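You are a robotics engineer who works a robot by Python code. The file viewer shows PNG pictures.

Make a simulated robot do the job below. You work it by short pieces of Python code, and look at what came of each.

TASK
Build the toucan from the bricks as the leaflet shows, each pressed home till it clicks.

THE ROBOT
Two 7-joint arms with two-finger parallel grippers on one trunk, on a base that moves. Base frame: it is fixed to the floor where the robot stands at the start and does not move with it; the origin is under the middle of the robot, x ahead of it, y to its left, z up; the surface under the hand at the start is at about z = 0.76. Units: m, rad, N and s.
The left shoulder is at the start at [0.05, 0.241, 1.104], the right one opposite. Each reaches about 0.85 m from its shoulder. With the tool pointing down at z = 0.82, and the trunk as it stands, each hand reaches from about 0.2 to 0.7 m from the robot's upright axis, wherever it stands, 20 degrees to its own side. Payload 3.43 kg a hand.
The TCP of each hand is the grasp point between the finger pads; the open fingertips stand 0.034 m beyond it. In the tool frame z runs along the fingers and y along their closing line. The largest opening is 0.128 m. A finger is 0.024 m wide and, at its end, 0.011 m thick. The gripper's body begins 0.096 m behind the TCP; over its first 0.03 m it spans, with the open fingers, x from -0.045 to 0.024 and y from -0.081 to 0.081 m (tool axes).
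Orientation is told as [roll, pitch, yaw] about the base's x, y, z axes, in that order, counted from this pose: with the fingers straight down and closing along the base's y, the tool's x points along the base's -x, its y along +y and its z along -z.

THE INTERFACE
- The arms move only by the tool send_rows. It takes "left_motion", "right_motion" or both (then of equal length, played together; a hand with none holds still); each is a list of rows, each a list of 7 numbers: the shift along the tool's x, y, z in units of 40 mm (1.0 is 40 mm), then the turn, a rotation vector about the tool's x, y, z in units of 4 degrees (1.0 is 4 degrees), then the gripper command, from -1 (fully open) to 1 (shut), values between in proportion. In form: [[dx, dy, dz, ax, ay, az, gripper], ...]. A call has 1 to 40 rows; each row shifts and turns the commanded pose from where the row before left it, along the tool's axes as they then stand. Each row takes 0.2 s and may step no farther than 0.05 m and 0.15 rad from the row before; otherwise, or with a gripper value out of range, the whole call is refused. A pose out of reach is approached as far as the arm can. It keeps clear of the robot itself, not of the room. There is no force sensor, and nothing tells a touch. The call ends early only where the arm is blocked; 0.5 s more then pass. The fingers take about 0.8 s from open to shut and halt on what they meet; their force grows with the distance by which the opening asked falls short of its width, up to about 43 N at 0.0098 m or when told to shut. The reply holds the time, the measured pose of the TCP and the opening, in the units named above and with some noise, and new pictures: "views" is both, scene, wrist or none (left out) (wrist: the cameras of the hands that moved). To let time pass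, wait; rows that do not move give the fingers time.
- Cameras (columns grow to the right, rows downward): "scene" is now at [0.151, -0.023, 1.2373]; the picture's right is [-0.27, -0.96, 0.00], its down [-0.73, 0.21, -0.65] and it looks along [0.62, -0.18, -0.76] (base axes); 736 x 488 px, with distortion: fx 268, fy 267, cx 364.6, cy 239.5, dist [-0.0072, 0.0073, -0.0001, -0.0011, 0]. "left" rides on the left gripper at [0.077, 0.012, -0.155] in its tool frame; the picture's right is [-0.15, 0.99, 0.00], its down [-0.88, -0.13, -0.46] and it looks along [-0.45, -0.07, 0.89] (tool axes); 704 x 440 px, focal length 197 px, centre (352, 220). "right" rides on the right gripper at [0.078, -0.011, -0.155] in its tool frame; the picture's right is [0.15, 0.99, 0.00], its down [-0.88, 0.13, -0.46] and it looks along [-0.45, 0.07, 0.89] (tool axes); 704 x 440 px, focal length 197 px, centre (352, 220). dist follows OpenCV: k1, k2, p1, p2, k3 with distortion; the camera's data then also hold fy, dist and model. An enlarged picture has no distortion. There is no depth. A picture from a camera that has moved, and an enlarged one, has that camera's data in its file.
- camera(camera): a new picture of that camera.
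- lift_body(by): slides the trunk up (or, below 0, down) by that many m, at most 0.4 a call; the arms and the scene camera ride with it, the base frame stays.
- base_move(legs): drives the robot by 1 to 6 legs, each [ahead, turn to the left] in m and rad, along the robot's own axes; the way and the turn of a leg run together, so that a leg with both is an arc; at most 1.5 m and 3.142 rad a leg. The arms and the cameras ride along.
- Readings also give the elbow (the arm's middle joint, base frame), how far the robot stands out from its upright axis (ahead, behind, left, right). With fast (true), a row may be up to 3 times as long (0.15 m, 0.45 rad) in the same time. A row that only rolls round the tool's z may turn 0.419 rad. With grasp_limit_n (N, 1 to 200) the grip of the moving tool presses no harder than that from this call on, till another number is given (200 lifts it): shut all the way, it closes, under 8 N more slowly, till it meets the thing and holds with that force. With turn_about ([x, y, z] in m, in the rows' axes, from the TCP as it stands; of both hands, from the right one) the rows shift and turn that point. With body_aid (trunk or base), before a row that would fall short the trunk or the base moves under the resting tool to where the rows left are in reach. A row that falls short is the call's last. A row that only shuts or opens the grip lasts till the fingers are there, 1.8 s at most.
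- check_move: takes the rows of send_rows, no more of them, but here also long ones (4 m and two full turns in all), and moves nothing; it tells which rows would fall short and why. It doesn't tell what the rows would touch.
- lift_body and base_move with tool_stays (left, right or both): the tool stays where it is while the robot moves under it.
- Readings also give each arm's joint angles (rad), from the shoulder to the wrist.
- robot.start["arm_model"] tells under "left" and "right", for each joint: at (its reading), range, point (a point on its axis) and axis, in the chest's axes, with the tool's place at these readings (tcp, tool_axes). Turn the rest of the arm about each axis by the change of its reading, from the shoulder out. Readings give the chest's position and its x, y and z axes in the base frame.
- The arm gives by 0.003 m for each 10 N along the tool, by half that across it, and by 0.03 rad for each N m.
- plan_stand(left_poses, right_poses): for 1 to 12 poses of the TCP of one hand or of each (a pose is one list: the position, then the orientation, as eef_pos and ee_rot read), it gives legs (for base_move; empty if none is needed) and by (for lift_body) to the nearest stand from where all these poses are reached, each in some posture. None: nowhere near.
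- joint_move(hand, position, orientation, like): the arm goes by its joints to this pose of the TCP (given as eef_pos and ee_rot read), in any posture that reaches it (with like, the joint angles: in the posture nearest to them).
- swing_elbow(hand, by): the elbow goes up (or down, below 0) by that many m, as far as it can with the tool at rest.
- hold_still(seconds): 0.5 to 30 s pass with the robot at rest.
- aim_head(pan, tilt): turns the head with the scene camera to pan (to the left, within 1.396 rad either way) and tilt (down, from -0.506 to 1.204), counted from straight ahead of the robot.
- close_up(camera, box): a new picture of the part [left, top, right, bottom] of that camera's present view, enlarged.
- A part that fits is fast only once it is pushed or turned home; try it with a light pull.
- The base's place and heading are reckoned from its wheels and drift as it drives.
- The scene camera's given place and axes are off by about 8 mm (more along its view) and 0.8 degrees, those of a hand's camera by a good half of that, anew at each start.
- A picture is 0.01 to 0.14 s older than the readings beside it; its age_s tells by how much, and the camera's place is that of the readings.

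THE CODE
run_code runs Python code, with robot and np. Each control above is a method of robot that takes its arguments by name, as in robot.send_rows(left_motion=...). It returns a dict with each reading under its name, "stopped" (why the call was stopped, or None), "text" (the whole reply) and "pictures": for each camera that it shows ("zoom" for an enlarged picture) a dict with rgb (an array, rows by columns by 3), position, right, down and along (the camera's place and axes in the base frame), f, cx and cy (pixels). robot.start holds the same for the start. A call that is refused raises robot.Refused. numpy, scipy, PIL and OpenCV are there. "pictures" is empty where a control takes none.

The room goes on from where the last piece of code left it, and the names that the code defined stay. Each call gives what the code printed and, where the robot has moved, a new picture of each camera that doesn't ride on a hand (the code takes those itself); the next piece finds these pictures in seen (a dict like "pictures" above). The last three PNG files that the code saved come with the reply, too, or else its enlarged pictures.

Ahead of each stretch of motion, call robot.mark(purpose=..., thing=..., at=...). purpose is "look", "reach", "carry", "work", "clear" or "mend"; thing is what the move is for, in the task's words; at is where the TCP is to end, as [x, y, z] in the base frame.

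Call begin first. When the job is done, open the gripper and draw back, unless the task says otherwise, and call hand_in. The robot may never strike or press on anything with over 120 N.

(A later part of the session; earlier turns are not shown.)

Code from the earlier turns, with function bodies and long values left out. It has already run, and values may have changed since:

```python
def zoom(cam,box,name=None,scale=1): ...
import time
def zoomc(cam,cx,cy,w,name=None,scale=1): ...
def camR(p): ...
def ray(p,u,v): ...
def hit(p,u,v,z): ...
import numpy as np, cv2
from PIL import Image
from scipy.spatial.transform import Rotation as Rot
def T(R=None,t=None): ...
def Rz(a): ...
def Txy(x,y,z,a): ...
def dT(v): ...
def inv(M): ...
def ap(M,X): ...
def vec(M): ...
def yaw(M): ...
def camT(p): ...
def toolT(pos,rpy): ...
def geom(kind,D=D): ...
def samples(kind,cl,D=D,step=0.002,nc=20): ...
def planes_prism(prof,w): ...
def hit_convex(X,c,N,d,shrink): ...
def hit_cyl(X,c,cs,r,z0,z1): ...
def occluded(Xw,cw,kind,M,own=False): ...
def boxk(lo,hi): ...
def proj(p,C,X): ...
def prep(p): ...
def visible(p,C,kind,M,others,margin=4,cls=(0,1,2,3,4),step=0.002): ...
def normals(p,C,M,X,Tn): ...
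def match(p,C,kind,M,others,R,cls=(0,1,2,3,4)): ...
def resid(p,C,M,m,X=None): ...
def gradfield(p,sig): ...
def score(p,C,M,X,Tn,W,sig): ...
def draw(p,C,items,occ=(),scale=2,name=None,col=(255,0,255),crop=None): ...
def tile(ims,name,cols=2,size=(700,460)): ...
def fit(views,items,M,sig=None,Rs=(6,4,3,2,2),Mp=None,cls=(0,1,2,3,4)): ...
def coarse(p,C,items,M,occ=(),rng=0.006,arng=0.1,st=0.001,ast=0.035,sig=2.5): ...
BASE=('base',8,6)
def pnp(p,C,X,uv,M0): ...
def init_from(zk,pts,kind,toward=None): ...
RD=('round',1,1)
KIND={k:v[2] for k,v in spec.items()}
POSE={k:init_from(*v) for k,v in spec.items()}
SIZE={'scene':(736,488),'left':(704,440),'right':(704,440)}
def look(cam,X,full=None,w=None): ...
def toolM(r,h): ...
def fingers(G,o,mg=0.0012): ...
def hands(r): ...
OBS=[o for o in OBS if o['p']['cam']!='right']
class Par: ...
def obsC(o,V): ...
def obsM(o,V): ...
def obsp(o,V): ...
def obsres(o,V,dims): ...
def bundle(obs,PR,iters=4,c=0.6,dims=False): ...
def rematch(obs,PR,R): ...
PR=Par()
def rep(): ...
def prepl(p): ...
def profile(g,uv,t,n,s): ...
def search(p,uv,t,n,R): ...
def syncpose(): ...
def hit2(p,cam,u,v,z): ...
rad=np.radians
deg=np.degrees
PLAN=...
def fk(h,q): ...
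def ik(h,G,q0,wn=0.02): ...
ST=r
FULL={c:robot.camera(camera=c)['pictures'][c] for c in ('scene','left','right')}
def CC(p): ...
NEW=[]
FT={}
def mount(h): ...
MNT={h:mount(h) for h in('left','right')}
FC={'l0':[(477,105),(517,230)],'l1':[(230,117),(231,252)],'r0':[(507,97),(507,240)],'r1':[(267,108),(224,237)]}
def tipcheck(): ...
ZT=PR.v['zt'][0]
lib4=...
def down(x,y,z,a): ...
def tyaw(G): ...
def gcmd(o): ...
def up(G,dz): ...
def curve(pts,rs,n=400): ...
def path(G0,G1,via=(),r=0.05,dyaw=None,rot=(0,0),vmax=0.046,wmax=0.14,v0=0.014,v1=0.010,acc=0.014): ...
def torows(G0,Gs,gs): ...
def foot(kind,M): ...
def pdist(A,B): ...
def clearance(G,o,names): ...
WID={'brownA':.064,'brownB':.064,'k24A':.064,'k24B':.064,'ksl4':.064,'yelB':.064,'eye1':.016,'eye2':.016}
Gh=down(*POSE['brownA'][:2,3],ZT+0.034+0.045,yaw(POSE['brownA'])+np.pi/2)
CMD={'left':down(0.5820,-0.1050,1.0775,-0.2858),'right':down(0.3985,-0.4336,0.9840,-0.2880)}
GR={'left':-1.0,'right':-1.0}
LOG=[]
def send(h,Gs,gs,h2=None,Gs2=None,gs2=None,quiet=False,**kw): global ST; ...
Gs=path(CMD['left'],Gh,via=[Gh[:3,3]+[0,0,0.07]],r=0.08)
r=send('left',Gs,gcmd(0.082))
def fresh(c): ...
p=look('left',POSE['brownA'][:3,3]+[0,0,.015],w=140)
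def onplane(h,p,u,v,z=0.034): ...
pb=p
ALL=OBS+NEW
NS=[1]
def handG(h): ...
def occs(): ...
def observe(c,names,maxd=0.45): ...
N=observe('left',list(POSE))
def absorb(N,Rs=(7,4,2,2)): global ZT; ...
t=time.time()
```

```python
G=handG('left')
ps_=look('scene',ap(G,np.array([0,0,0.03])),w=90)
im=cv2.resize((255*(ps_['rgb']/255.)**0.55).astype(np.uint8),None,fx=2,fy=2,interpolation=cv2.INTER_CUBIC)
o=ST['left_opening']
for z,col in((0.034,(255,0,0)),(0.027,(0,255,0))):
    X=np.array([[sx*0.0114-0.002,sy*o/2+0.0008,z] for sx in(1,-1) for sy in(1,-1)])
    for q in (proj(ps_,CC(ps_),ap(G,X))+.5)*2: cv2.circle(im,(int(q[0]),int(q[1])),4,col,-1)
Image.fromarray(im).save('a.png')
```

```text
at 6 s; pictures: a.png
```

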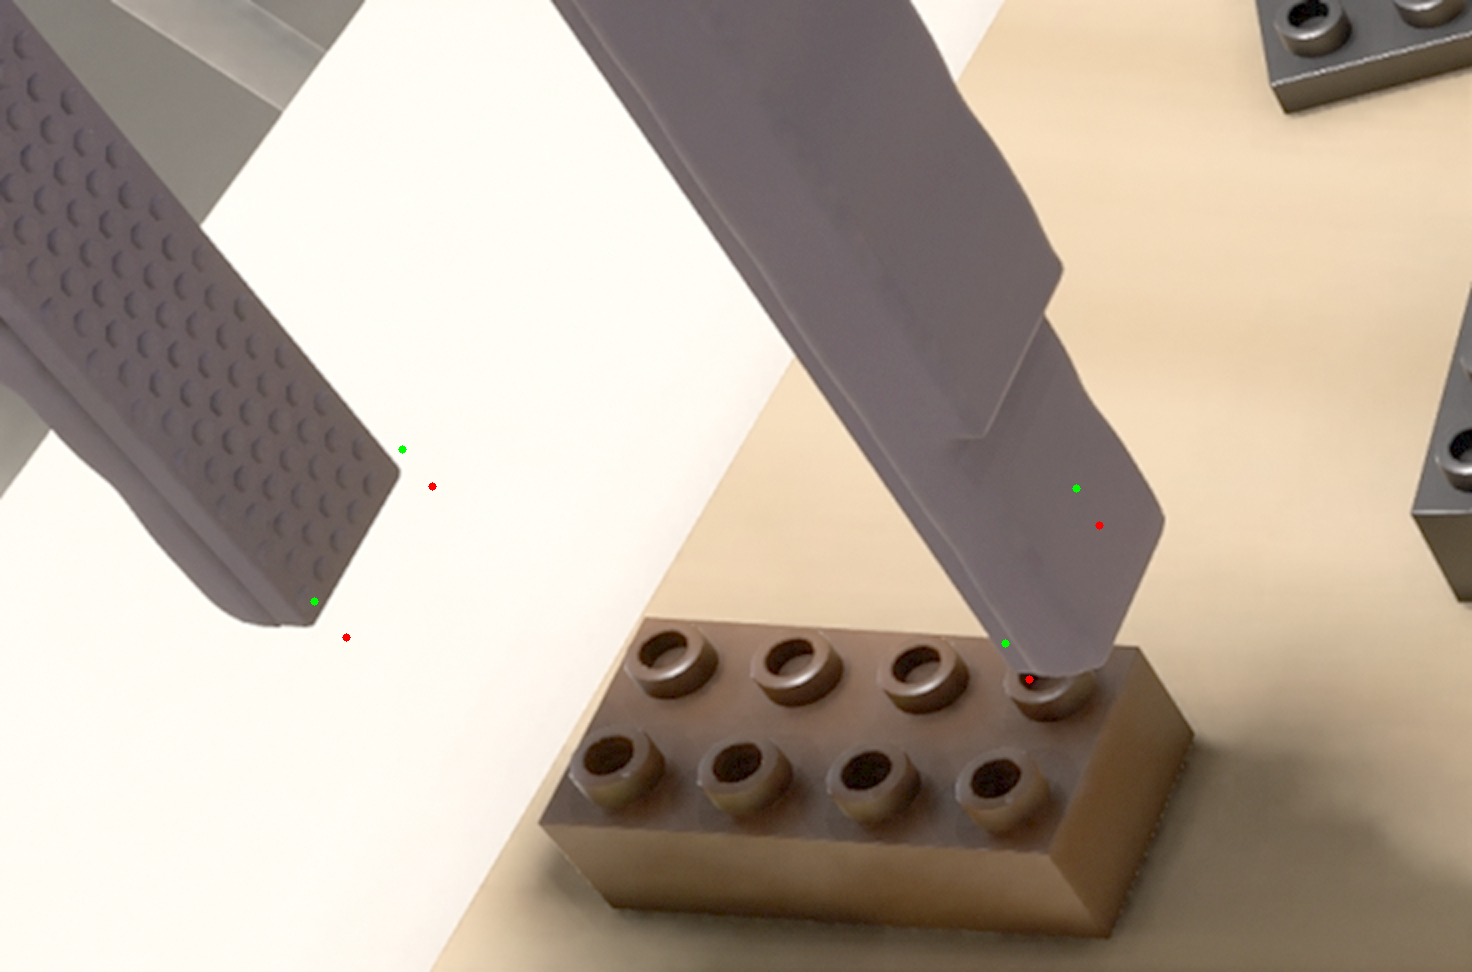

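```python
def rayC(p,C,u,v):
    d=C[:3,:3]@np.array([(u-p['cx'])/p['f'],(v-p['cy'])/p['f'],1]);return C[:3,3],d/np.linalg.norm(d)
def tri(rs):
    A=sum(np.eye(3)-np.outer(d,d) for o,d in rs);b=sum((np.eye(3)-np.outer(d,d))@o for o,d in rs);X=np.linalg.solve(A,b)
    return X,[round(1000*np.linalg.norm(np.cross(X-o,d)),2) for o,d in rs]
Cb=obsC(N[0],PR.v);Gt=G@dT(PR.v['s2'])
No=observe('scene',['brownA','k24A','base','blue','limeA','eye2','beak','yelB','k22A']);absorb(No)
Cs=obsC(No[0],PR.v);Cb=obsC(N[0],PR.v);Gt=G@dT(PR.v['s2'])
X,e=tri([rayC(pb,Cb,1090/2,412/2),rayC(ps_,Cs,314/2,625/2)]);print(np.round(ap(inv(Gt),X)*1000,1),e)
X,e=tri([rayC(pb,Cb,272/2,528/2),rayC(ps_,Cs,1018/2,668/2)]);print(np.round(ap(inv(Gt),X)*1000,1),e)
o_,d_=rayC(ps_,Cs,200,235.5);oo=ap(inv(Gt),o_);dd=Gt[:3,:3].T@d_
print([np.round((oo+dd*(z-oo[2])/dd[2])*1000,1) for z in (0.027,0.029,0.031)])
```

```text
[('brownA', 0.21), ('k24A', 0.27), ('base', 0.29), ('blue', 0.39), ('limeA', 0.15), ('eye2', 0.49), ('beak', 0.17), ('yelB', 0.16), ('k22A', 0.23)]
{'s3': array([ 0.11, -0.03,  0.03, -0.05, -0.18, -0.03])}
[11.  43.2 29.7] [np.float64(0.16), np.float64(0.16)]
[ 11.  -40.7  29.9] [np.float64(0.23), np.float64(0.23)]
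[array([-10.1,  41.1,  27. ]), array([-11.6,  42.9,  29. ]), array([-13.1,  44.7,  31. ])]
at 6 s; pictures: 166_zoom.png, 167_zoom.png, 168_zoom.png
```

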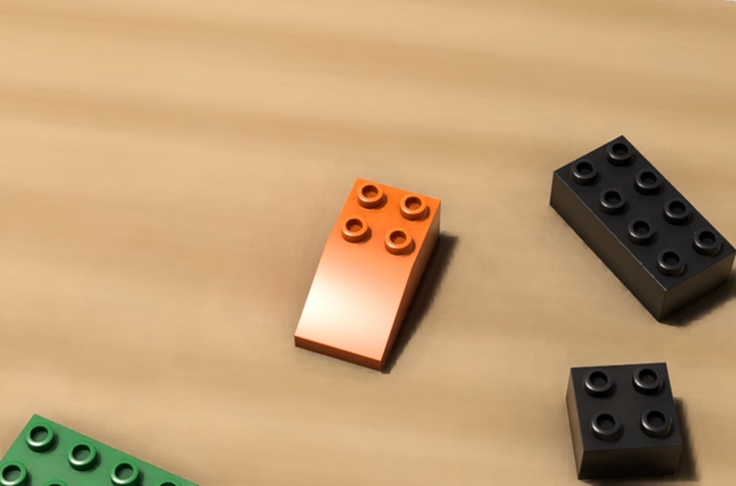

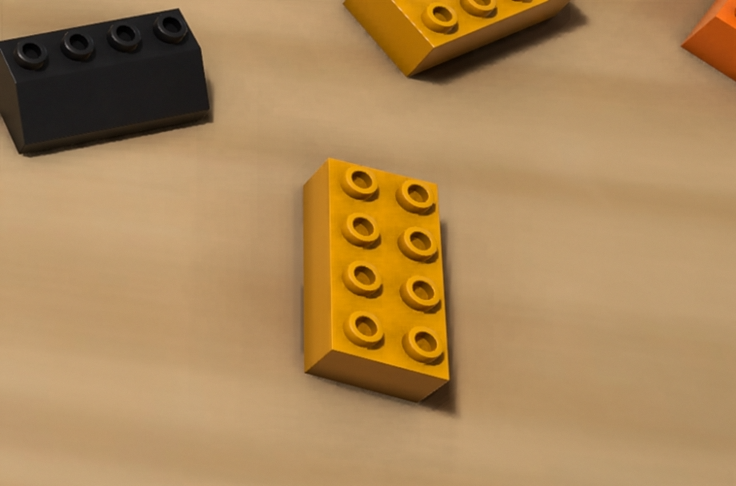

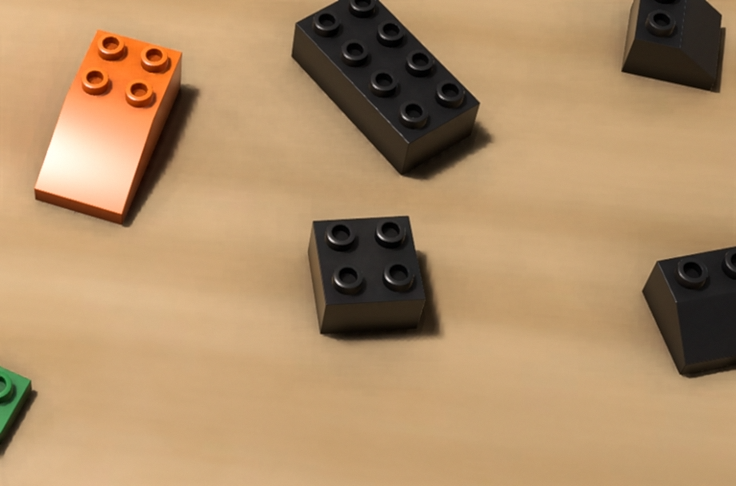

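```python
src=open('lib2.py').read()
src=src.replace("    ix={};n=0","    [keys.append(k) for d_,f_ in EXTRA for k in d_ if k not in keys]\n    ix={};n=0")
src=src.replace("        d=-np.linalg.solve(A,b)","""        for d_,f_ in EXTRA:
            r=f_(V);J=[];I=[]
            for k in d_:
                for j in range(len(V[k])):
                    V[k][j]+=1e-6;J.append((f_(V)-r)/1e-6);V[k][j]-=1e-6;I.append(ix[k][j])
            J=np.array(J).T;A[np.ix_(I,I)]+=J.T@J;b[I]+=J.T@r
        d=-np.linalg.solve(A,b)""")
src=src[src.index('DK='):]
open('lib2b.py','w').write(src);exec(src)
PR.add('tip',[0.0115,0.0008],np.array([0.0005,0.0005]))
TIPS=[]
for k in FC:
    h='left' if k[0]=='l' else 'right'
    for j,(u,v) in enumerate(FC[k]): TIPS.append((h,FT[k],1-2*j,-1 if k[1]=='0' else 1,0.128,u/1.0795-.5,v/1.0795-.5))
for sx,sy,u,v in[(1,-1,272,528),(-1,-1,324,728),(1,1,1090,412)]: TIPS.append(('left',pb,sx,sy,0.082,u/2-.5,v/2-.5))
def tipX(V,sx,sy,o): return np.array([[sx*V['tip'][0],sy*(o/2+V['tip'][1]),0.0335]])
def ftip(V): return np.concatenate([proj(p,MNT[h]@dT(V[h]),tipX(V,sx,sy,o))[0]-[u,v] for h,p,sx,sy,o,u,v in TIPS])/1.5
Gs2=G.copy()
def ftip2(V): 
    C=obsC(No0,V);return np.concatenate([proj(ps_,C,ap(Gs2@dT(V['s2']),tipX(V,sx,sy,0.082)))[0]-[u/2-.5,v/2-.5] for sx,sy,u,v in[(1,1,314,625),(-1,1,400,471),(1,-1,1018,668)]])/1.0
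No0=No[0]
EXTRA=[(['left','right','tip'],ftip),(['scene','s2','s3','tip'],ftip2)]
bundle(ALL,PR,3);rep();syncpose();ZT=PR.v['zt'][0]
print(PR.v['tip'],np.round(ftip(PR.v)*1.5,1),np.round(ftip2(PR.v),1));print(np.round(PR.v['s2']*1000,2))
Gt=handG('left')@dT(PR.v['s2'])
print('brick in tool',np.round((inv(Gt)@POSE['brownA'])[:3,3]*1000,1),deg(tyaw(Gt)-yaw(POSE['brownA'])))
print('true vs cmd',np.round(vec(inv(CMD['left'])@Gt)*1000,1))
```

```text
scene [ 2.48 -3.1   6.98] [ 0.425 -0.058  0.066] sd [0.2 0.2 0.3 0.2 0.4 0.4] [-7.49277704e-08]
left [ 3.47 -1.46 -2.15] [0.018 0.059 0.051] sd [0.1 0.1 0.3 0.4 0.3 0.5] [-3.92815867e-08]
right [-3.34 -5.71  7.12] [-0.063 -0.222 -0.448] sd [0.1 0.2 0.3 0.6 0.3 0.5] [-1.12912179e-08]
zt [0.77072763] [0.00025871] {'P': np.float64(16.0), 'H': np.float64(18.81), 'Hp': np.float64(6.18), 'Hb': np.float64(6.07), 'ro': np.float64(4.58), 'ri': np.float64(2.89), 'sh': np.float64(4.2), 'gap': np.float64(0.6), 'lip': np.float64(6.72), 'lipb': np.float64(6.66), 'rr': np.float64(7.68)}
[0.01151665 0.00105078] [-1.7 -0.  -1.  -0.7 -2.   1.3 -1.4  1.4  3.8  2.7  2.3  0.4  3.3  1.5
  1.8  1.  -3.2  0.2 -2.3 -1.  -1.2  0. ] [-0.7  0.8  1.1  0.6  0.1  1.3]
[ 0.12 -0.05 -0.15  1.1  -0.03  2.12]
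brick in tool [ 0.8 -2.5 84.1] 89.76709325050892
true vs cmd [-1.3  2.  -1.   1.4  1.2  3.3]
at 6 s; pictures: none, as the robot has not moved
```

```python
for o in OBS:
    o['stop']='old'+o['p']['cam'];PR.add(o['stop'],PR.v['old'],np.array([.02,.02,.0007,.0008,.0008,.03]),mean=np.zeros(6))
for o in NEW:
    if o['p']['cam']=='scene': o['stop']='s1scene';o['G']=camT(o['p']);PR.add('s1scene',np.zeros(6),np.array([.0007]*3+[.0008]*3))
bundle(ALL,PR,3);rep();syncpose();ZT=PR.v['zt'][0]
print(PR.v['tip'],np.round(ftip(PR.v)*1.5,1),np.round(ftip2(PR.v),1))
print({k:np.round(PR.v[k]*1000,1) for k in('s1left','s1right','s1scene','s2','s3')})
Gt=handG('left')@dT(PR.v['s2']);print('true vs cmd',np.round(vec(inv(CMD['left'])@Gt)*1000,1))
CMD['left']=down(*Gt[:3,3],tyaw(Gt))
TIPH=0.0075
Gg=down(*POSE['brownA'][:2,3],ZT+0.034+TIPH,yaw(POSE['brownA'])+np.pi/2)
robot.mark(purpose='reach',thing='first brown 2x4 brick',at=[float(x) for x in Gg[:3,3]])
Gs=path(CMD['left'],Gg)
r=send('left',Gs+[Gg],[GR['left']]*len(Gs)+[1.0])
fresh('left');fresh('scene')
p=look('left',POSE['brownA'][:3,3]+[0,0,.015],w=150)
draw(p,CC(p),[(KIND['brownA'],POSE['brownA'])],occs(),name='a.png')
p2=look('scene',POSE['brownA'][:3,3]+[0,0,.015],w=90)
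draw(p2,CC(p2),[(KIND['brownA'],POSE['brownA'])],occs(),name='b.png')
```

```text
scene [ 2.68 -3.01  6.72] [ 0.409 -0.034  0.081] sd [0.8 0.7 0.7 0.5 0.8 1. ] [1.06805023e-07]
left [ 3.56 -1.45 -2.19] [ 0.035 -0.046  0.132] sd [0.2 0.1 0.3 0.5 0.7 1. ] [-2.18944458e-08]
right [-2.97 -5.63  7.25] [-0.105 -0.194 -0.458] sd [0.2 0.2 0.4 0.7 0.8 1.1] [4.219198e-08]
zt [0.77061119] [0.00044512] {'P': np.float64(16.0), 'H': np.float64(18.81), 'Hp': np.float64(6.18), 'Hb': np.float64(6.07), 'ro': np.float64(4.58), 'ri': np.float64(2.89), 'sh': np.float64(4.2), 'gap': np.float64(0.6), 'lip': np.float64(6.72), 'lipb': np.float64(6.66), 'rr': np.float64(7.68)}
[0.0115234  0.00102714] [ 0.3  0.9  1.1  0.1 -0.6  1.   0.2  1.2  0.7  1.1 -0.6 -1.   0.6  0.1
 -0.9 -0.2 -1.6  0.8 -0.6 -0.5 -0.1  0. ] [-1.1  0.7  0.5  0.5 -0.4  0.8]
{'s1left': array([-0.7,  0.5,  0.1, -0.2, -0.4, -1.1]), 's1right': array([ 0.9, -0.1, -0.8,  0.1,  0.4, -0.3]), 's1scene': array([-0. , -0.1, -0. , -0.1,  0.1,  0. ]), 's2': array([ 0. , -0.2,  0. ,  0.6, -0.3,  0.7]), 's3': array([ 0.1, -0.1, -0. , -0. , -0.1, -0. ])}
true vs cmd [-1.4  1.9 -0.8  0.9  0.9  1.9]
left t 8.2 n 4 pos [0.6528, 0.2098, 0.8105] err [-0.7 -0.7 -1.6  0.8 -1.2  5.1] open 0.0623 q [1.609, 1.185, -1.81, 1.901, -1.625, 1.374, -2.342] chest 1.1065
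at 8 s; pictures: scene, a.png, b.png
```

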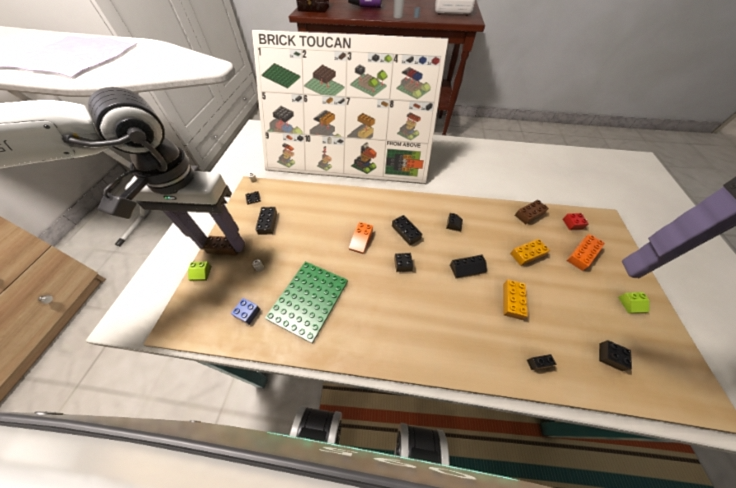

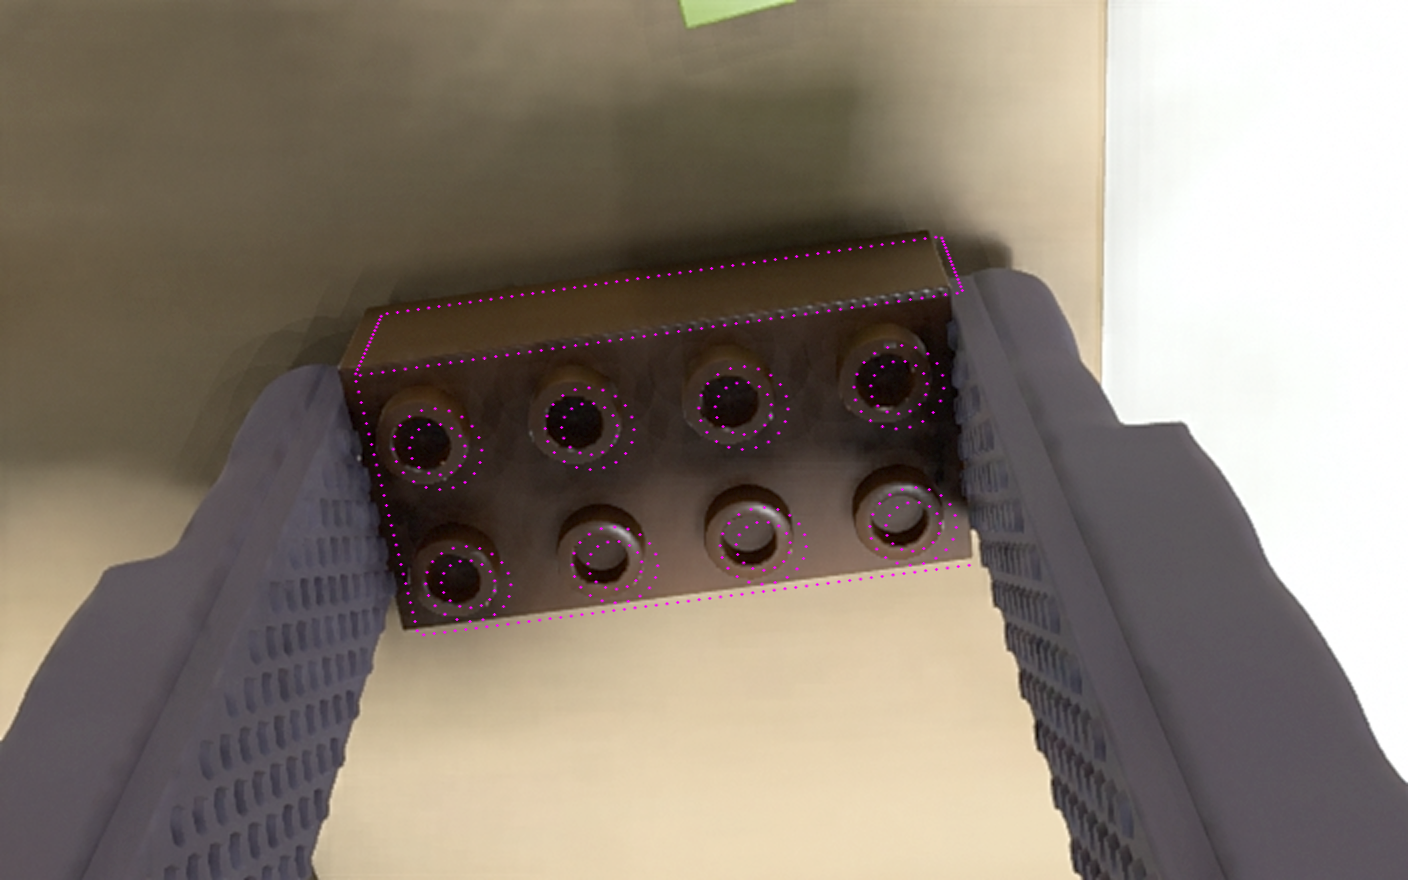

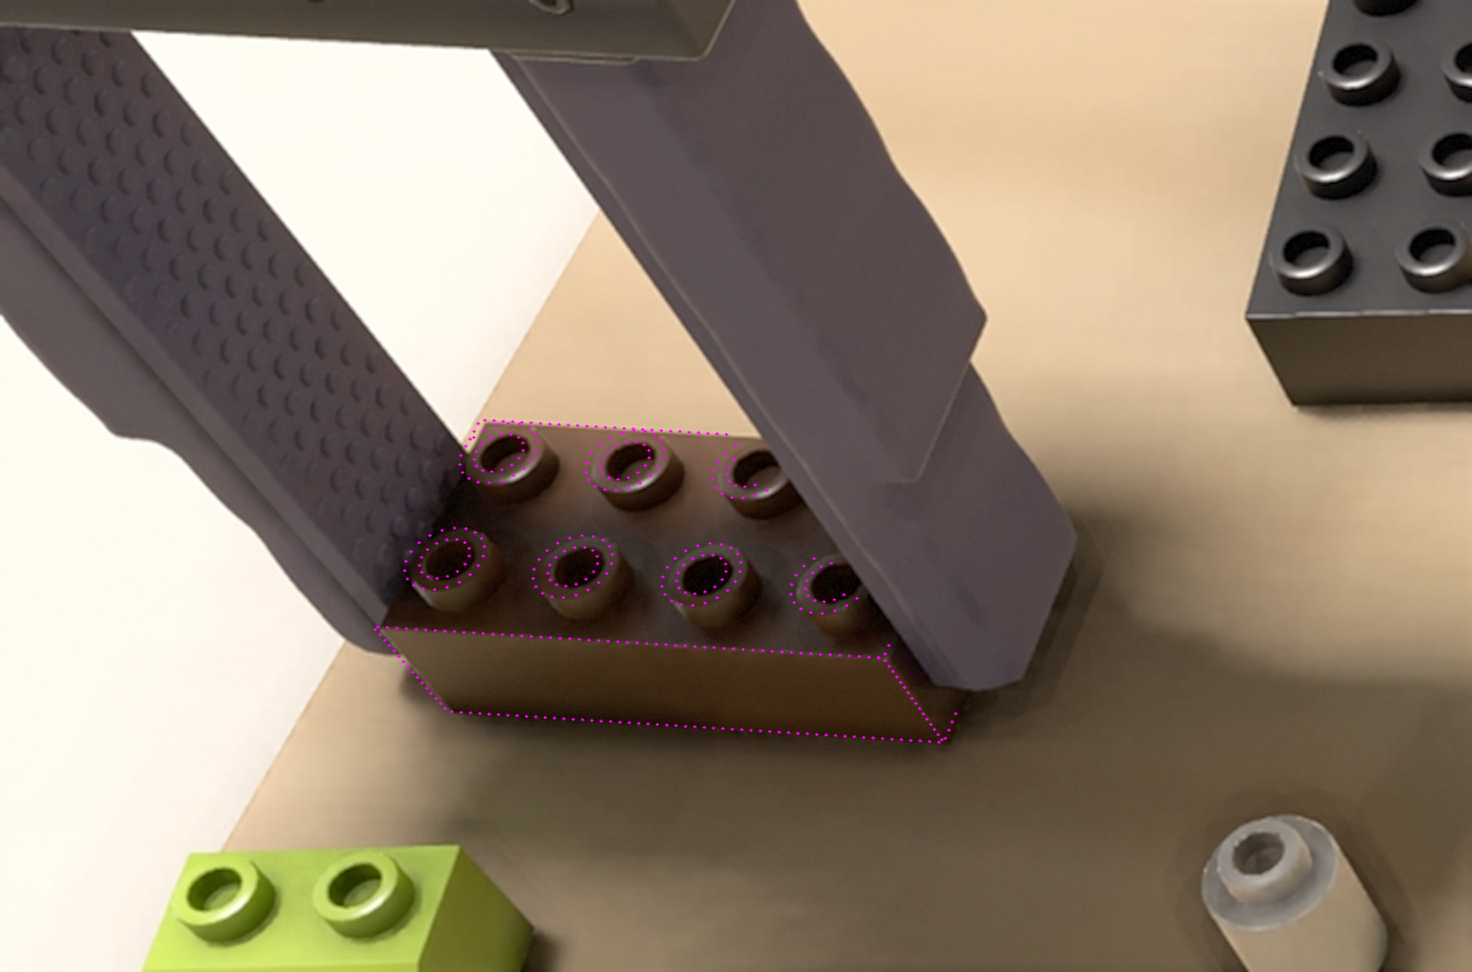

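```python
HL=0.0192;HB=0.0064
def tgt(u,v,z,a): return Txy(-(u-4)*0.016,-(v-3)*0.016,z,rad(a))
zl=lambda n:HB+(n-1)*HL
TG={'brownA':tgt(3,3,zl(1),90),'brownB':tgt(5,3,zl(1),90),'k22A':tgt(1,3,zl(1),0),'limeA':tgt(7,1,zl(1),180),'limeB':tgt(7,5,zl(1),180),
'ksl2':tgt(1,3,zl(2),0),'red':tgt(3,3,zl(2),0),'blue':tgt(5,3,zl(2),0),'k24A':tgt(3,3,zl(3),90),'k24B':tgt(5,3,zl(3),90),
'ksl4':tgt(3,3,zl(4),0),'yelB':tgt(5,3,zl(4),90),'yelA':tgt(5,3,zl(5),0),'k12':tgt(3.5,3,zl(6),0),'or25':tgt(6.5,3,zl(6),0),
'k22B':tgt(4,3,zl(7),0),'beak':tgt(7,3,zl(7),180),'kplate':tgt(4,3,zl(8),0),'eye1':tgt(4.5,2.5,zl(8)+0.0064,0),'eye2':tgt(4.5,3.5,zl(8)+0.0064,0)}
BUILT=[];LOOSE=[k for k in POSE if k!='base'];HELD={}
def CT(h): return MNT[h]@dT(PR.v[h])
def fingT(h): return fingers(np.eye(4),ST[h+'_opening']+0.002,mg=0.0004)
def lookT(h,X,w=117):
    "enlarged picture of a point given in the tool frame"
    F=FULL[h];u,v=proj(F,CT(h),np.array([X]))[0];hh=w*0.625
    p=zoomc(h,np.clip(u,w/2,704-w/2),np.clip(v,hh/2,440-hh/2),w);p['cam']=h;return p
def inhand(h,k,B0,search_=True,sig=None,occ=(),p=None):
    p=p or lookT(h,ap(B0,np.array([0,0,0.014])),w=130 if max(KIND[k][1:])>=4 else 117);C=CT(h);oc=fingT(h)+list(occ);it=[(KIND[k],np.eye(4))]
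    B=B0
    if search_: B,sc=coarse(p,C,it,B0,oc,rng=0.003,arng=0,st=0.0005,sig=2)
    B,info=fit([(p,C,oc)],it,B,sig=sig or [.003,.003,.0015,.008,.008,.01 if KIND[k]!=RD else 1e-4],Rs=(6,4,3,2,2),Mp=B0)
    e=vec(inv(B0)@B)
    print('in hand',k,np.round(B[:3,3]*1000,2),'chg',np.round(e*1000,1),info['med'],info['inl'],info['sd'])
    return B,p
B0=inv(Gg)@POSE['brownA']
HELD['left'],p=inhand('left','brownA',B0)
draw(p,CT('left'),[(KIND['brownA'],HELD['left'])],fingT('left'),name='a.png')
ALL=[o for o in ALL]
LOOSE.remove('brownA')
def goal(h,k,B=None,Mb=None):
    "tool pose that seats the held brick, with the brick's symmetry that keeps the hand's heading"
    B=HELD[h] if B is None else B;Mb=POSE['base'] if Mb is None else Mb
    best=None
    sym=[0] if KIND[k][0] in('slope','beak') else ([0,90,180,270] if KIND[k][1]==KIND[k][2] else [0,180])
    for s in sym:
        L=TG[k]@Txy(0,0,0,rad(s));G=Mb@L@inv(B);d=abs((tyaw(G)-yaw(Mb)+np.pi)%(2*np.pi)-np.pi)
        if best is None or d<best[0]: best=(d,G,L)
    TG[k]=best[2];return best[1]
def level(G,B):
    "the same brick place with the tool upright"
    X=ap(G,B[:3,3]);H=down(0,0,0,tyaw(G));H[:3,3]=X-H[:3,:3]@B[:3,3];return H
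Gp=level(goal('left','brownA'),HELD['left']);print(np.round(Gp[:3,3],4),deg(tyaw(Gp)))
Gh=up(Gp,0.012)
Gs=path(CMD['left'],Gh,via=[CMD['left'][:3,3]+[0,0,0.055],Gh[:3,3]+[0,0,0.04]],r=0.035,rot=(0.02,0.02))
robot.mark(purpose='carry',thing='first brown 2x4 brick',at=[float(x) for x in Gp[:3,3]])
r=send('left',Gs,1.0)
Image.fromarray(fresh('left')['rgb']).save('b.png')
```

```text
in hand brownA [-0.44  0.06 41.2 ] chg [-0.1  0.4  0.3 -1.6  1.6 -5.9] 0.41 0.81 [0.12 0.18 0.31 4.64 5.58 2.92]
[0.5278 0.0311 0.8182] -33.17547020280506
left t 10.4 n 9 pos [0.5262, 0.0287, 0.8294] err [-1.6 -2.4 -0.8 -5.5 -1.2  3. ] open 0.0623 q [1.662, 0.698, -1.803, 2.173, -1.613, 1.384, -1.96] chest 1.1031
at 10 s; pictures: scene, a.png, b.png
```

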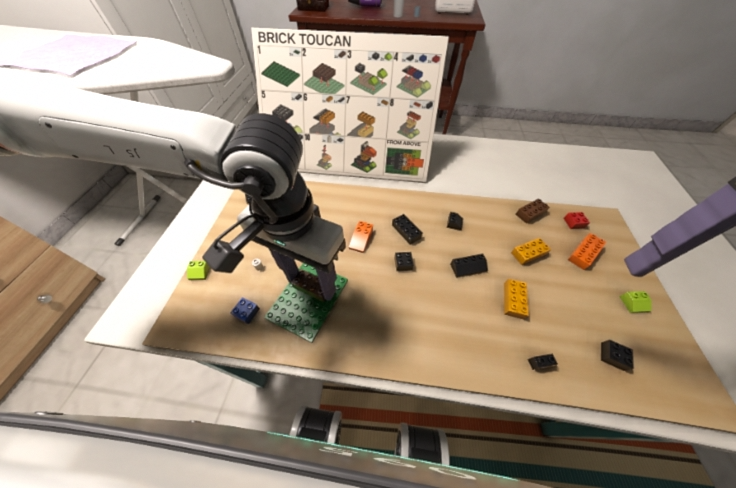

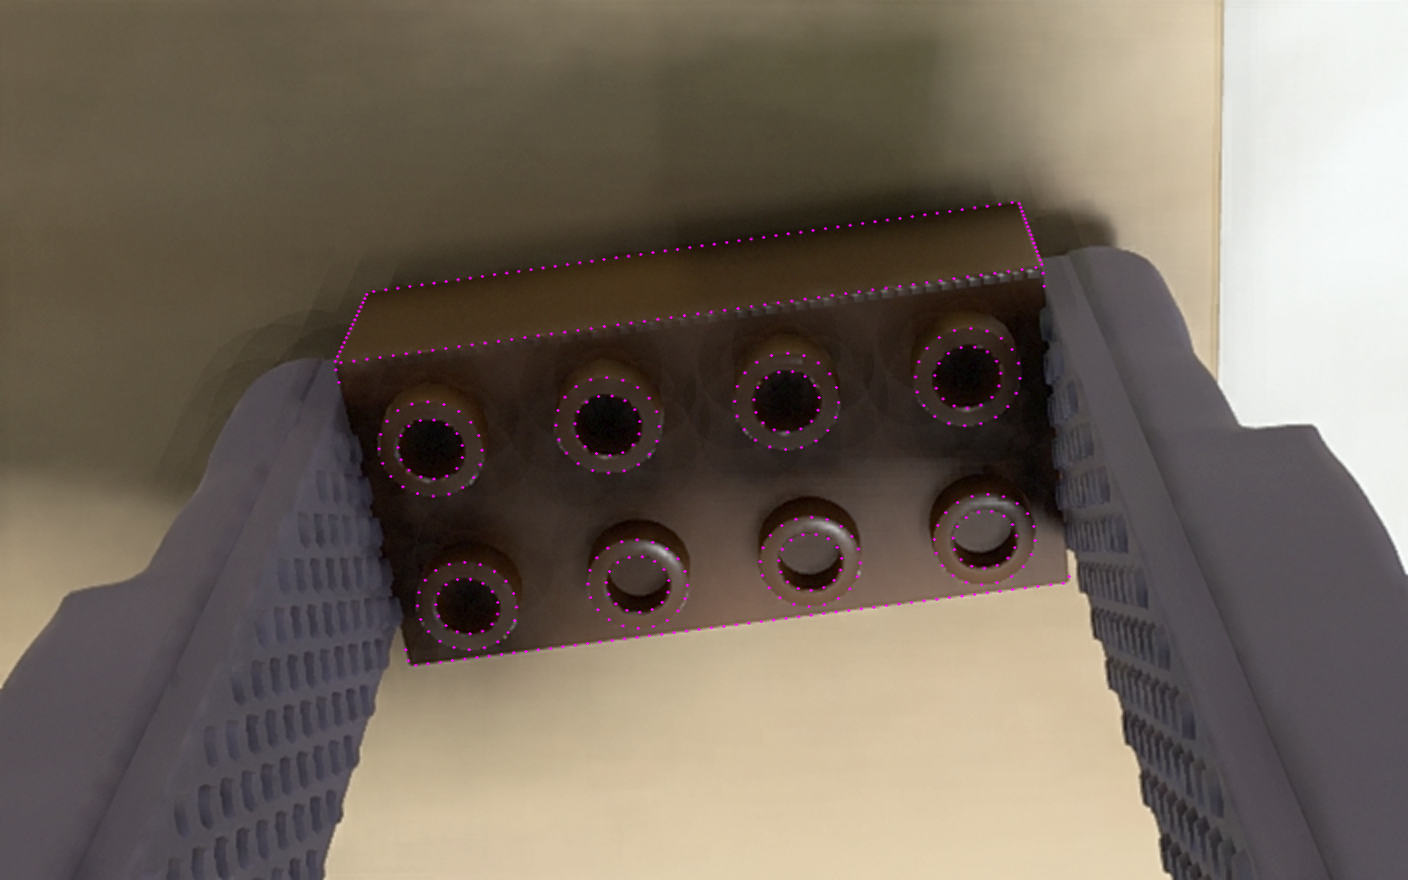

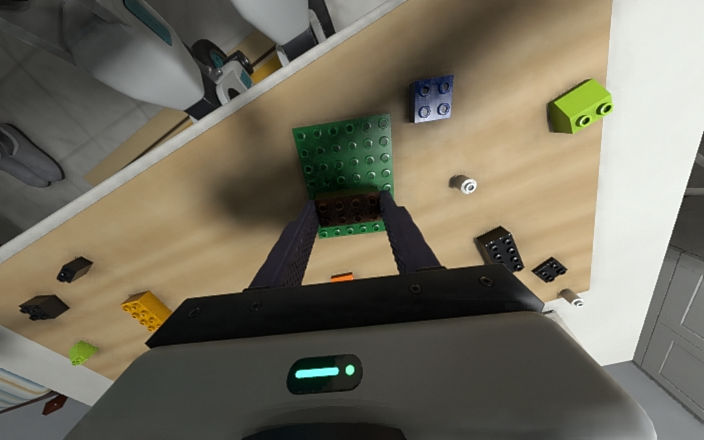

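```python
def model_items(extra=()): return [(BASE,np.eye(4))]+[(KIND[k],TG[k]) for k in list(BUILT)+list(extra)]
def locate(h,k=None,show='a.png',B=None,Mg=None,ref=True):
    "pose of the model in the tool frame (and of the held brick)"
    C=CT(h);G=handG(h);M0=inv(G)@POSE['base'];oc=fingT(h)
    if k:
        B,p1=inhand(h,k,HELD[h] if B is None else B,search_=B is not None,sig=[.001,.001,.001,.008,.008,.008 if KIND[k]!=RD else 1e-4]);HELD[h]=B;oc=oc+[(KIND[k],B)]
    else: p1=lookT(h,np.array([0,0,0.035]))
    zc=(TG[k][2,3] if k else 0.02)*0.5
    ps=[p1]+[lookT(h,ap(M0,np.array([x,0,zc])),w=150) for x in(-0.035,0.035)]
    it=model_items()
    M,sc=coarse(ps[1],C,it,M0 if Mg is None else Mg,oc,rng=0.003,arng=0,st=0.0006,sig=2.5)
    M,info=fit([(p,C,oc) for p in ps],it,M,sig=[.003,.003,.0015,.002,.002,.01],Rs=(6,4,3,2,2),Mp=M0)
    print('model',np.round(vec(inv(M0)@M)*1000,1),info['med'],info['inl'],info['n'],info['sd'])
    if k:
        goal(h,k);E=inv(M@TG[k])@B;print('brick from seat (plate axes) mm',np.round(TG[k][:3,:3]@E[:3,3]*1000,2),'mrad',np.round(TG[k][:3,:3]@vec(E)[3:]*1000,1))
    if show:
        items=[(kk,M@L) for kk,L in it]+([(KIND[k],B)] if k else [])
        tile([draw(p,C,items,fingT(h)) for p in ps[:2]],show,1,(1100,688))
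    return M
M=locate('left','brownA')
Gt=POSE['base']@inv(M);print('true vs cmd (base axes)',np.round((Gt[:3,3]-CMD['left'][:3,3])*1000,2),np.round(Rot.from_matrix(Gt[:3,:3]@CMD['left'][:3,:3].T).as_rotvec()*1000,1))
```

```text
in hand brownA [-0.38  0.06 41.12] chg [-0.  -0.1  0.1 -0.5 -0.3 -0. ] 0.36 0.83 [0.11 0.14 0.27 4.1  5.1  2.68]
model [-0.3 -0.6 -0.1  0.2  0.7 -0.6] 0.35 0.85 2641 [0.03 0.02 0.09 1.52 1.13 0.48]
brick from seat (plate axes) mm [ 0.09 -3.08 12.37] mrad [-3.9 -0.5  3.9]
true vs cmd (base axes) [-1.55 -2.42  0.29] [-5.7  0.6  3.9]
at 10 s; pictures: a.png
```

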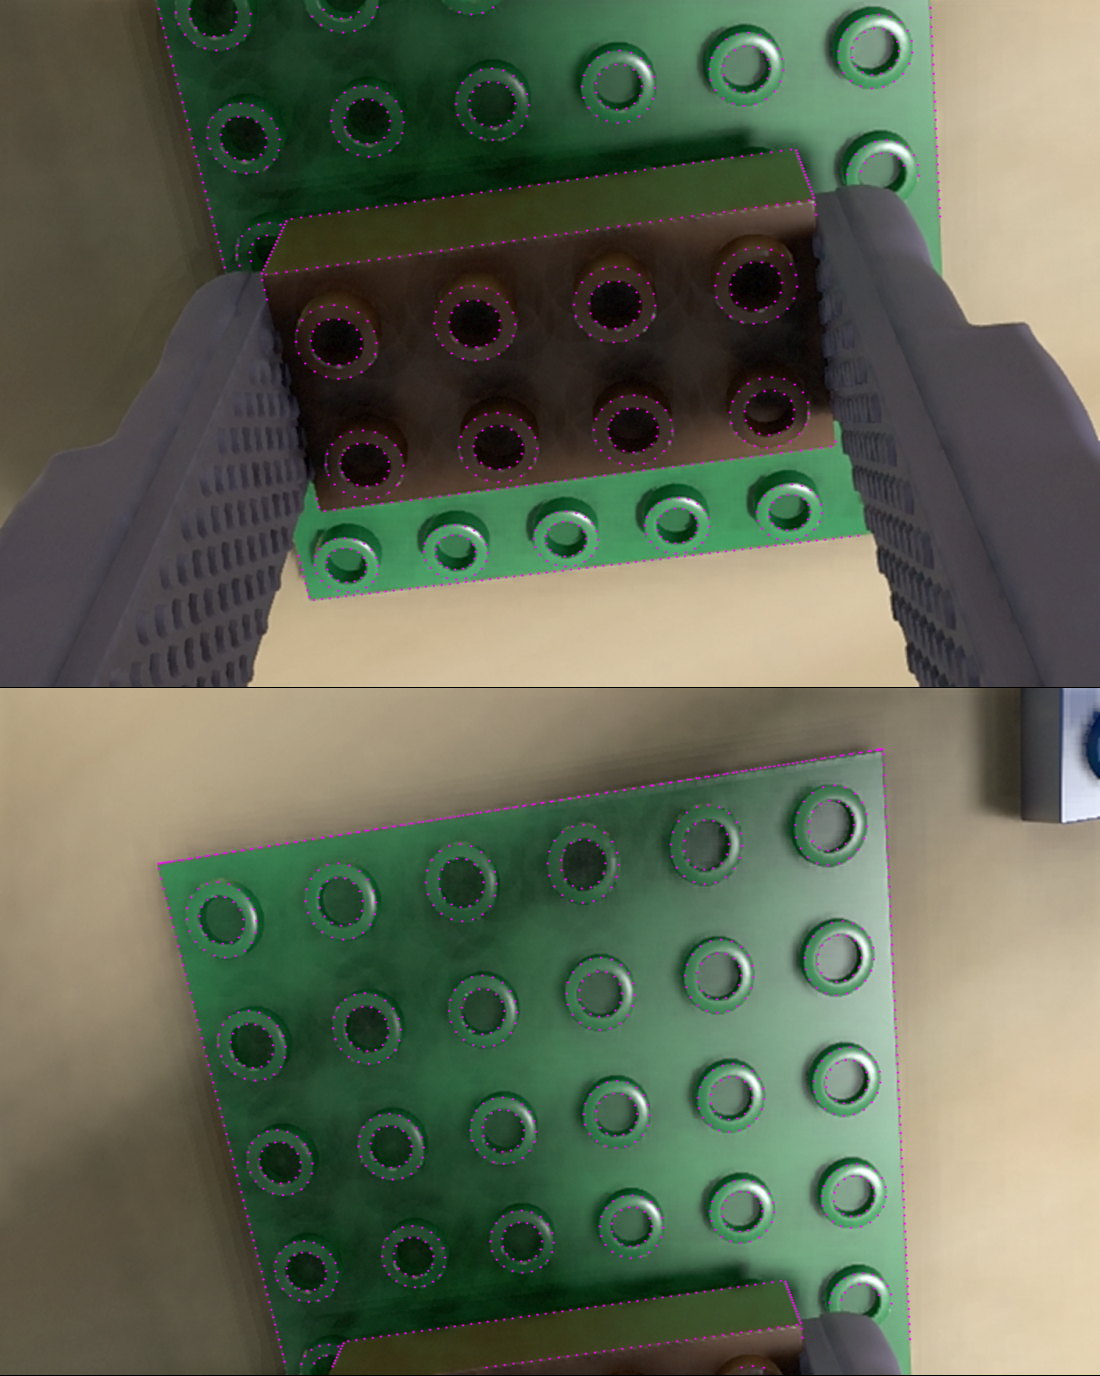

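```python
def correction(h,k,M,dz,dxy=(0,0)):
    "commanded pose that brings the brick to dz over its seat, by a shift and a turn about the vertical"
    Gt=POSE['base']@inv(M);Bw=Gt@HELD[h];Sw=POSE['base']@T(t=[dxy[0],dxy[1],0])@TG[k]
    da=0 if KIND[k]==RD else (yaw(Sw)-yaw(Bw)+np.pi)%(2*np.pi)-np.pi
    d=Sw[:3,3]-Bw[:3,3]+[0,0,dz];G=CMD[h];c=ap(G,HELD[h][:3,3])
    return T(t=c+d)@T(Rz(da))@T(t=-c)@G
G1=correction('left','brownA',M,0.0062)
robot.mark(purpose='carry',thing='first brown 2x4 brick',at=[float(x) for x in G1[:3,3]])
r=send('left',[G1],1.0);fresh('left')
M=locate('left','brownA',show=None)
Image.fromarray(look('scene',ap(POSE['base']@TG['brownA'],np.zeros(3)),fresh('scene'),w=90)['rgb']).resize((1472,972),Image.LANCZOS).save('a.png')
```

```text
left t 11.0 n 1 pos [0.5282, 0.032, 0.823] err [-1.2 -1.7 -1.  -5.5 -1.2  6.9] open 0.0623 q [1.648, 0.707, -1.815, 2.171, -1.634, 1.374, -1.969] chest 1.1031
in hand brownA [-0.36  0.08 41.03] chg [-0.  -0.   0.1  1.5  0.1 -0.3] 0.37 0.84 [0.11 0.14 0.27 4.06 5.13 2.66]
model [ 0.6 -0.9 -0.4 -0.3  0.2 -0.2] 0.37 0.85 2634 [0.03 0.02 0.08 1.49 1.08 0.48]
brick from seat (plate axes) mm [0.29 0.48 5.64] mrad [-4.1 -4.1  3.4]
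at 11 s; pictures: scene, a.png
```

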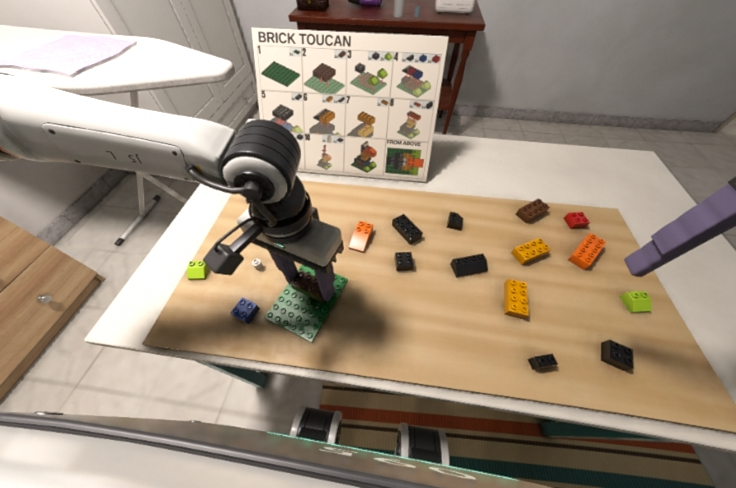

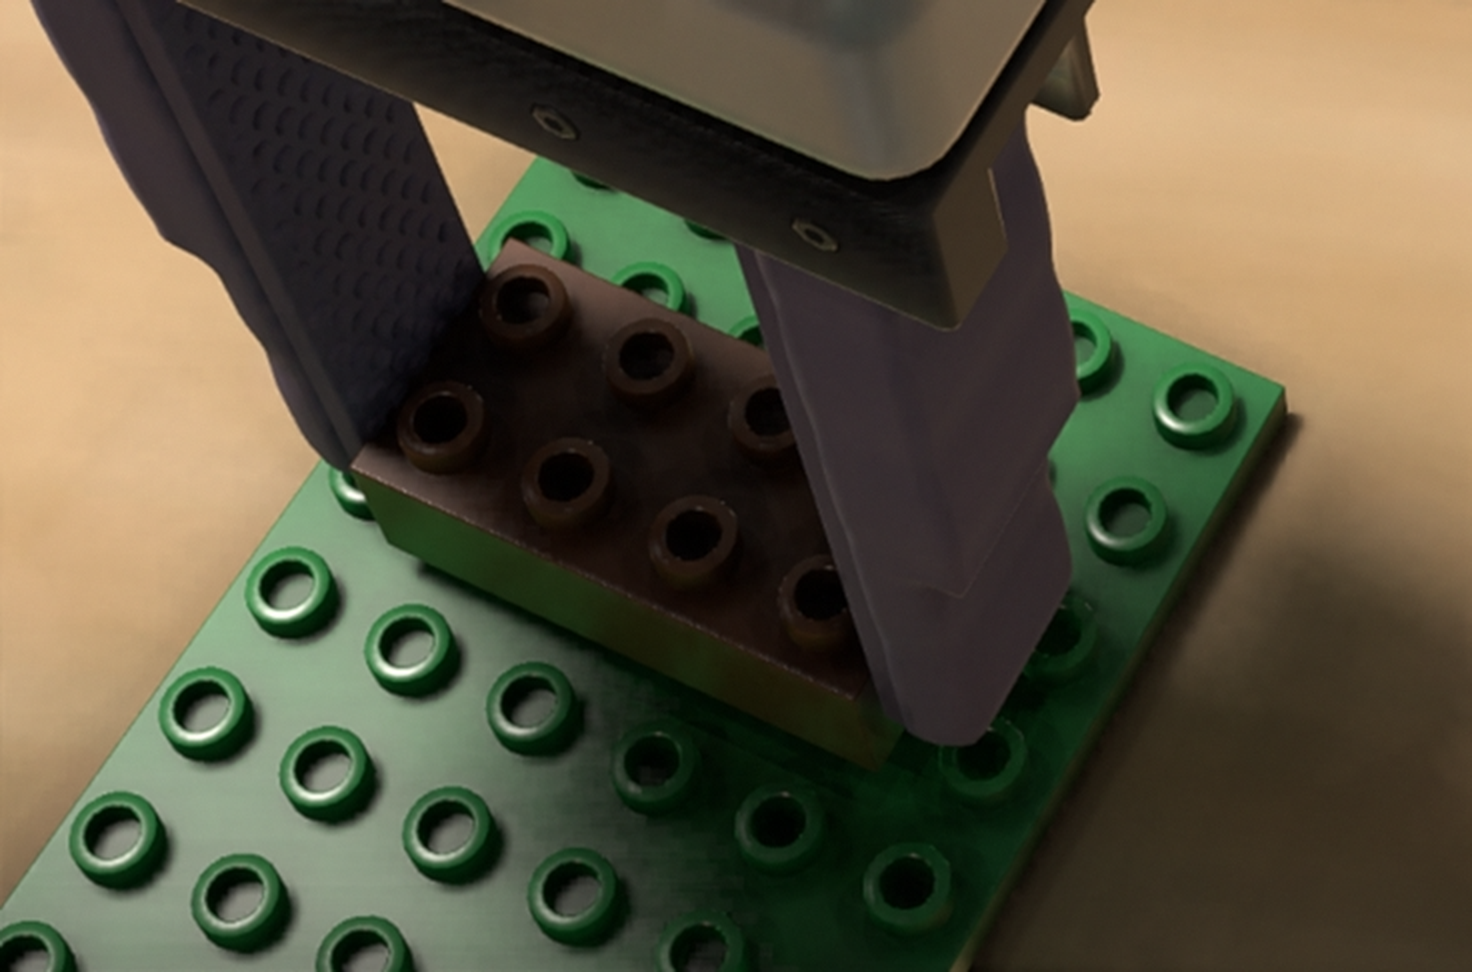

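```python
G0=correction('left','brownA',M,0.0)
robot.mark(purpose='work',thing='first brown 2x4 brick',at=[float(x) for x in G0[:3,3]])
r=send('left',[up(G0,0.0025),up(G0,-0.001),up(G0,-0.004)],1.0);fresh('left')
M=locate('left','brownA',show=None)
Image.fromarray(look('scene',ap(POSE['base']@TG['brownA'],np.zeros(3)),fresh('scene'),w=90)['rgb']).resize((1472,972),Image.LANCZOS).save('a.png')
```

```text
left t 11.7 n 3 pos [0.5279, 0.0329, 0.82] err [-1.  -0.6  5.6 -2.5 -2.   6.3] open 0.0623 q [1.641, 0.703, -1.817, 2.168, -1.644, 1.372, -1.972] chest 1.1032
in hand brownA [-0.4   0.07 41.05] chg [ 0.   0.  -0.   1.8 -0.3 -0.2] 0.37 0.86 [0.12 0.14 0.27 4.11 5.26 2.69]
model [ 0.1  0.7 -1.4  0.3  0.9  0.4] 0.36 0.85 2659 [0.03 0.02 0.08 1.47 1.06 0.47]
brick from seat (plate axes) mm [-0.05  0.02  3.13] mrad [-0.8 -6.7 -2.3]
at 12 s; pictures: scene, a.png
```

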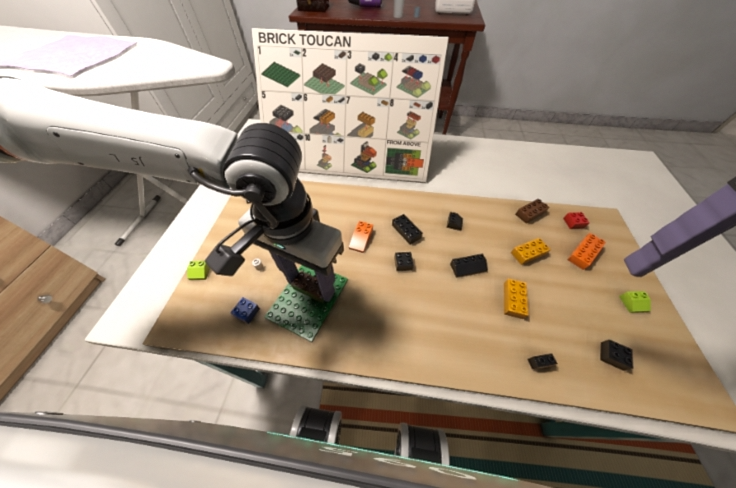

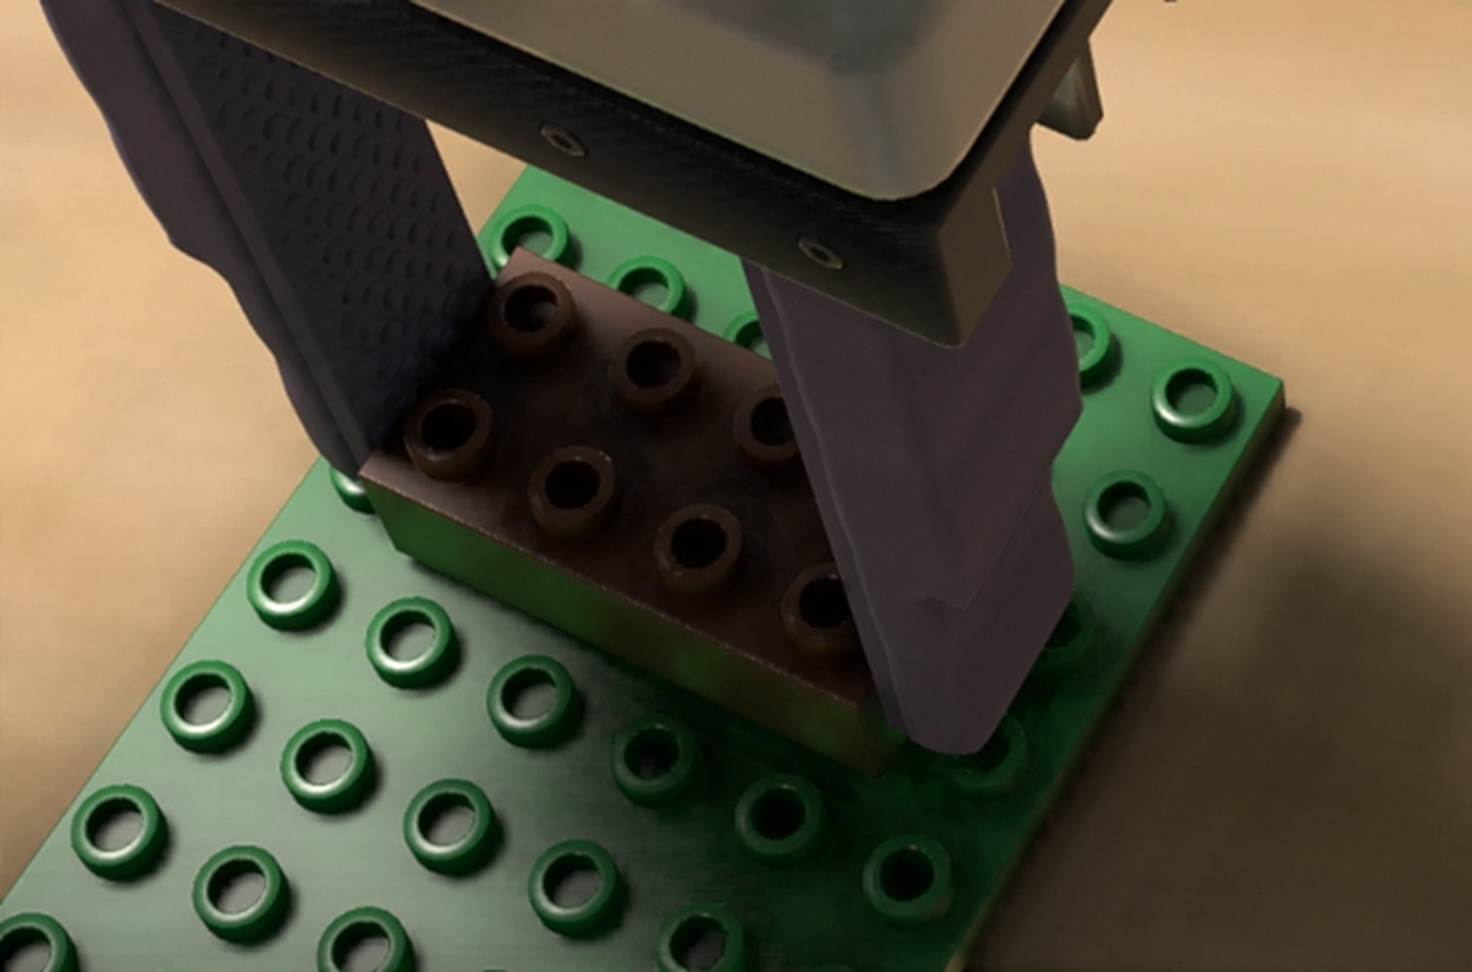

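```python
r=send('left',[up(G0,-0.006),up(G0,-0.008)],1.0);fresh('left')
M=locate('left','brownA',show=None)
Image.fromarray(look('scene',ap(POSE['base']@TG['brownA'],np.zeros(3)),fresh('scene'),w=90)['rgb']).resize((1472,972),Image.LANCZOS).save('a.png')
```

```text
left t 12.4 n 2 pos [0.5281, 0.0327, 0.8171] err [-0.8 -0.8  6.7 -2.5 -2.   6.3] open 0.0623 q [1.635, 0.703, -1.82, 2.166, -1.651, 1.368, -1.972] chest 1.1029
in hand brownA [-0.4   0.07 41.04] chg [ 0.   0.   0.   0.8 -0.1  0.1] 0.39 0.86 [0.12 0.15 0.28 4.2  5.37 2.71]
model [ 0.4  1.5 -0.9  0.5  0.6  1.5] 0.36 0.86 2700 [0.03 0.02 0.08 1.45 1.04 0.46]
brick from seat (plate axes) mm [-0.04  0.01  0.28] mrad [ 0.3 -8.  -2.3]
at 12 s; pictures: scene, a.png
```

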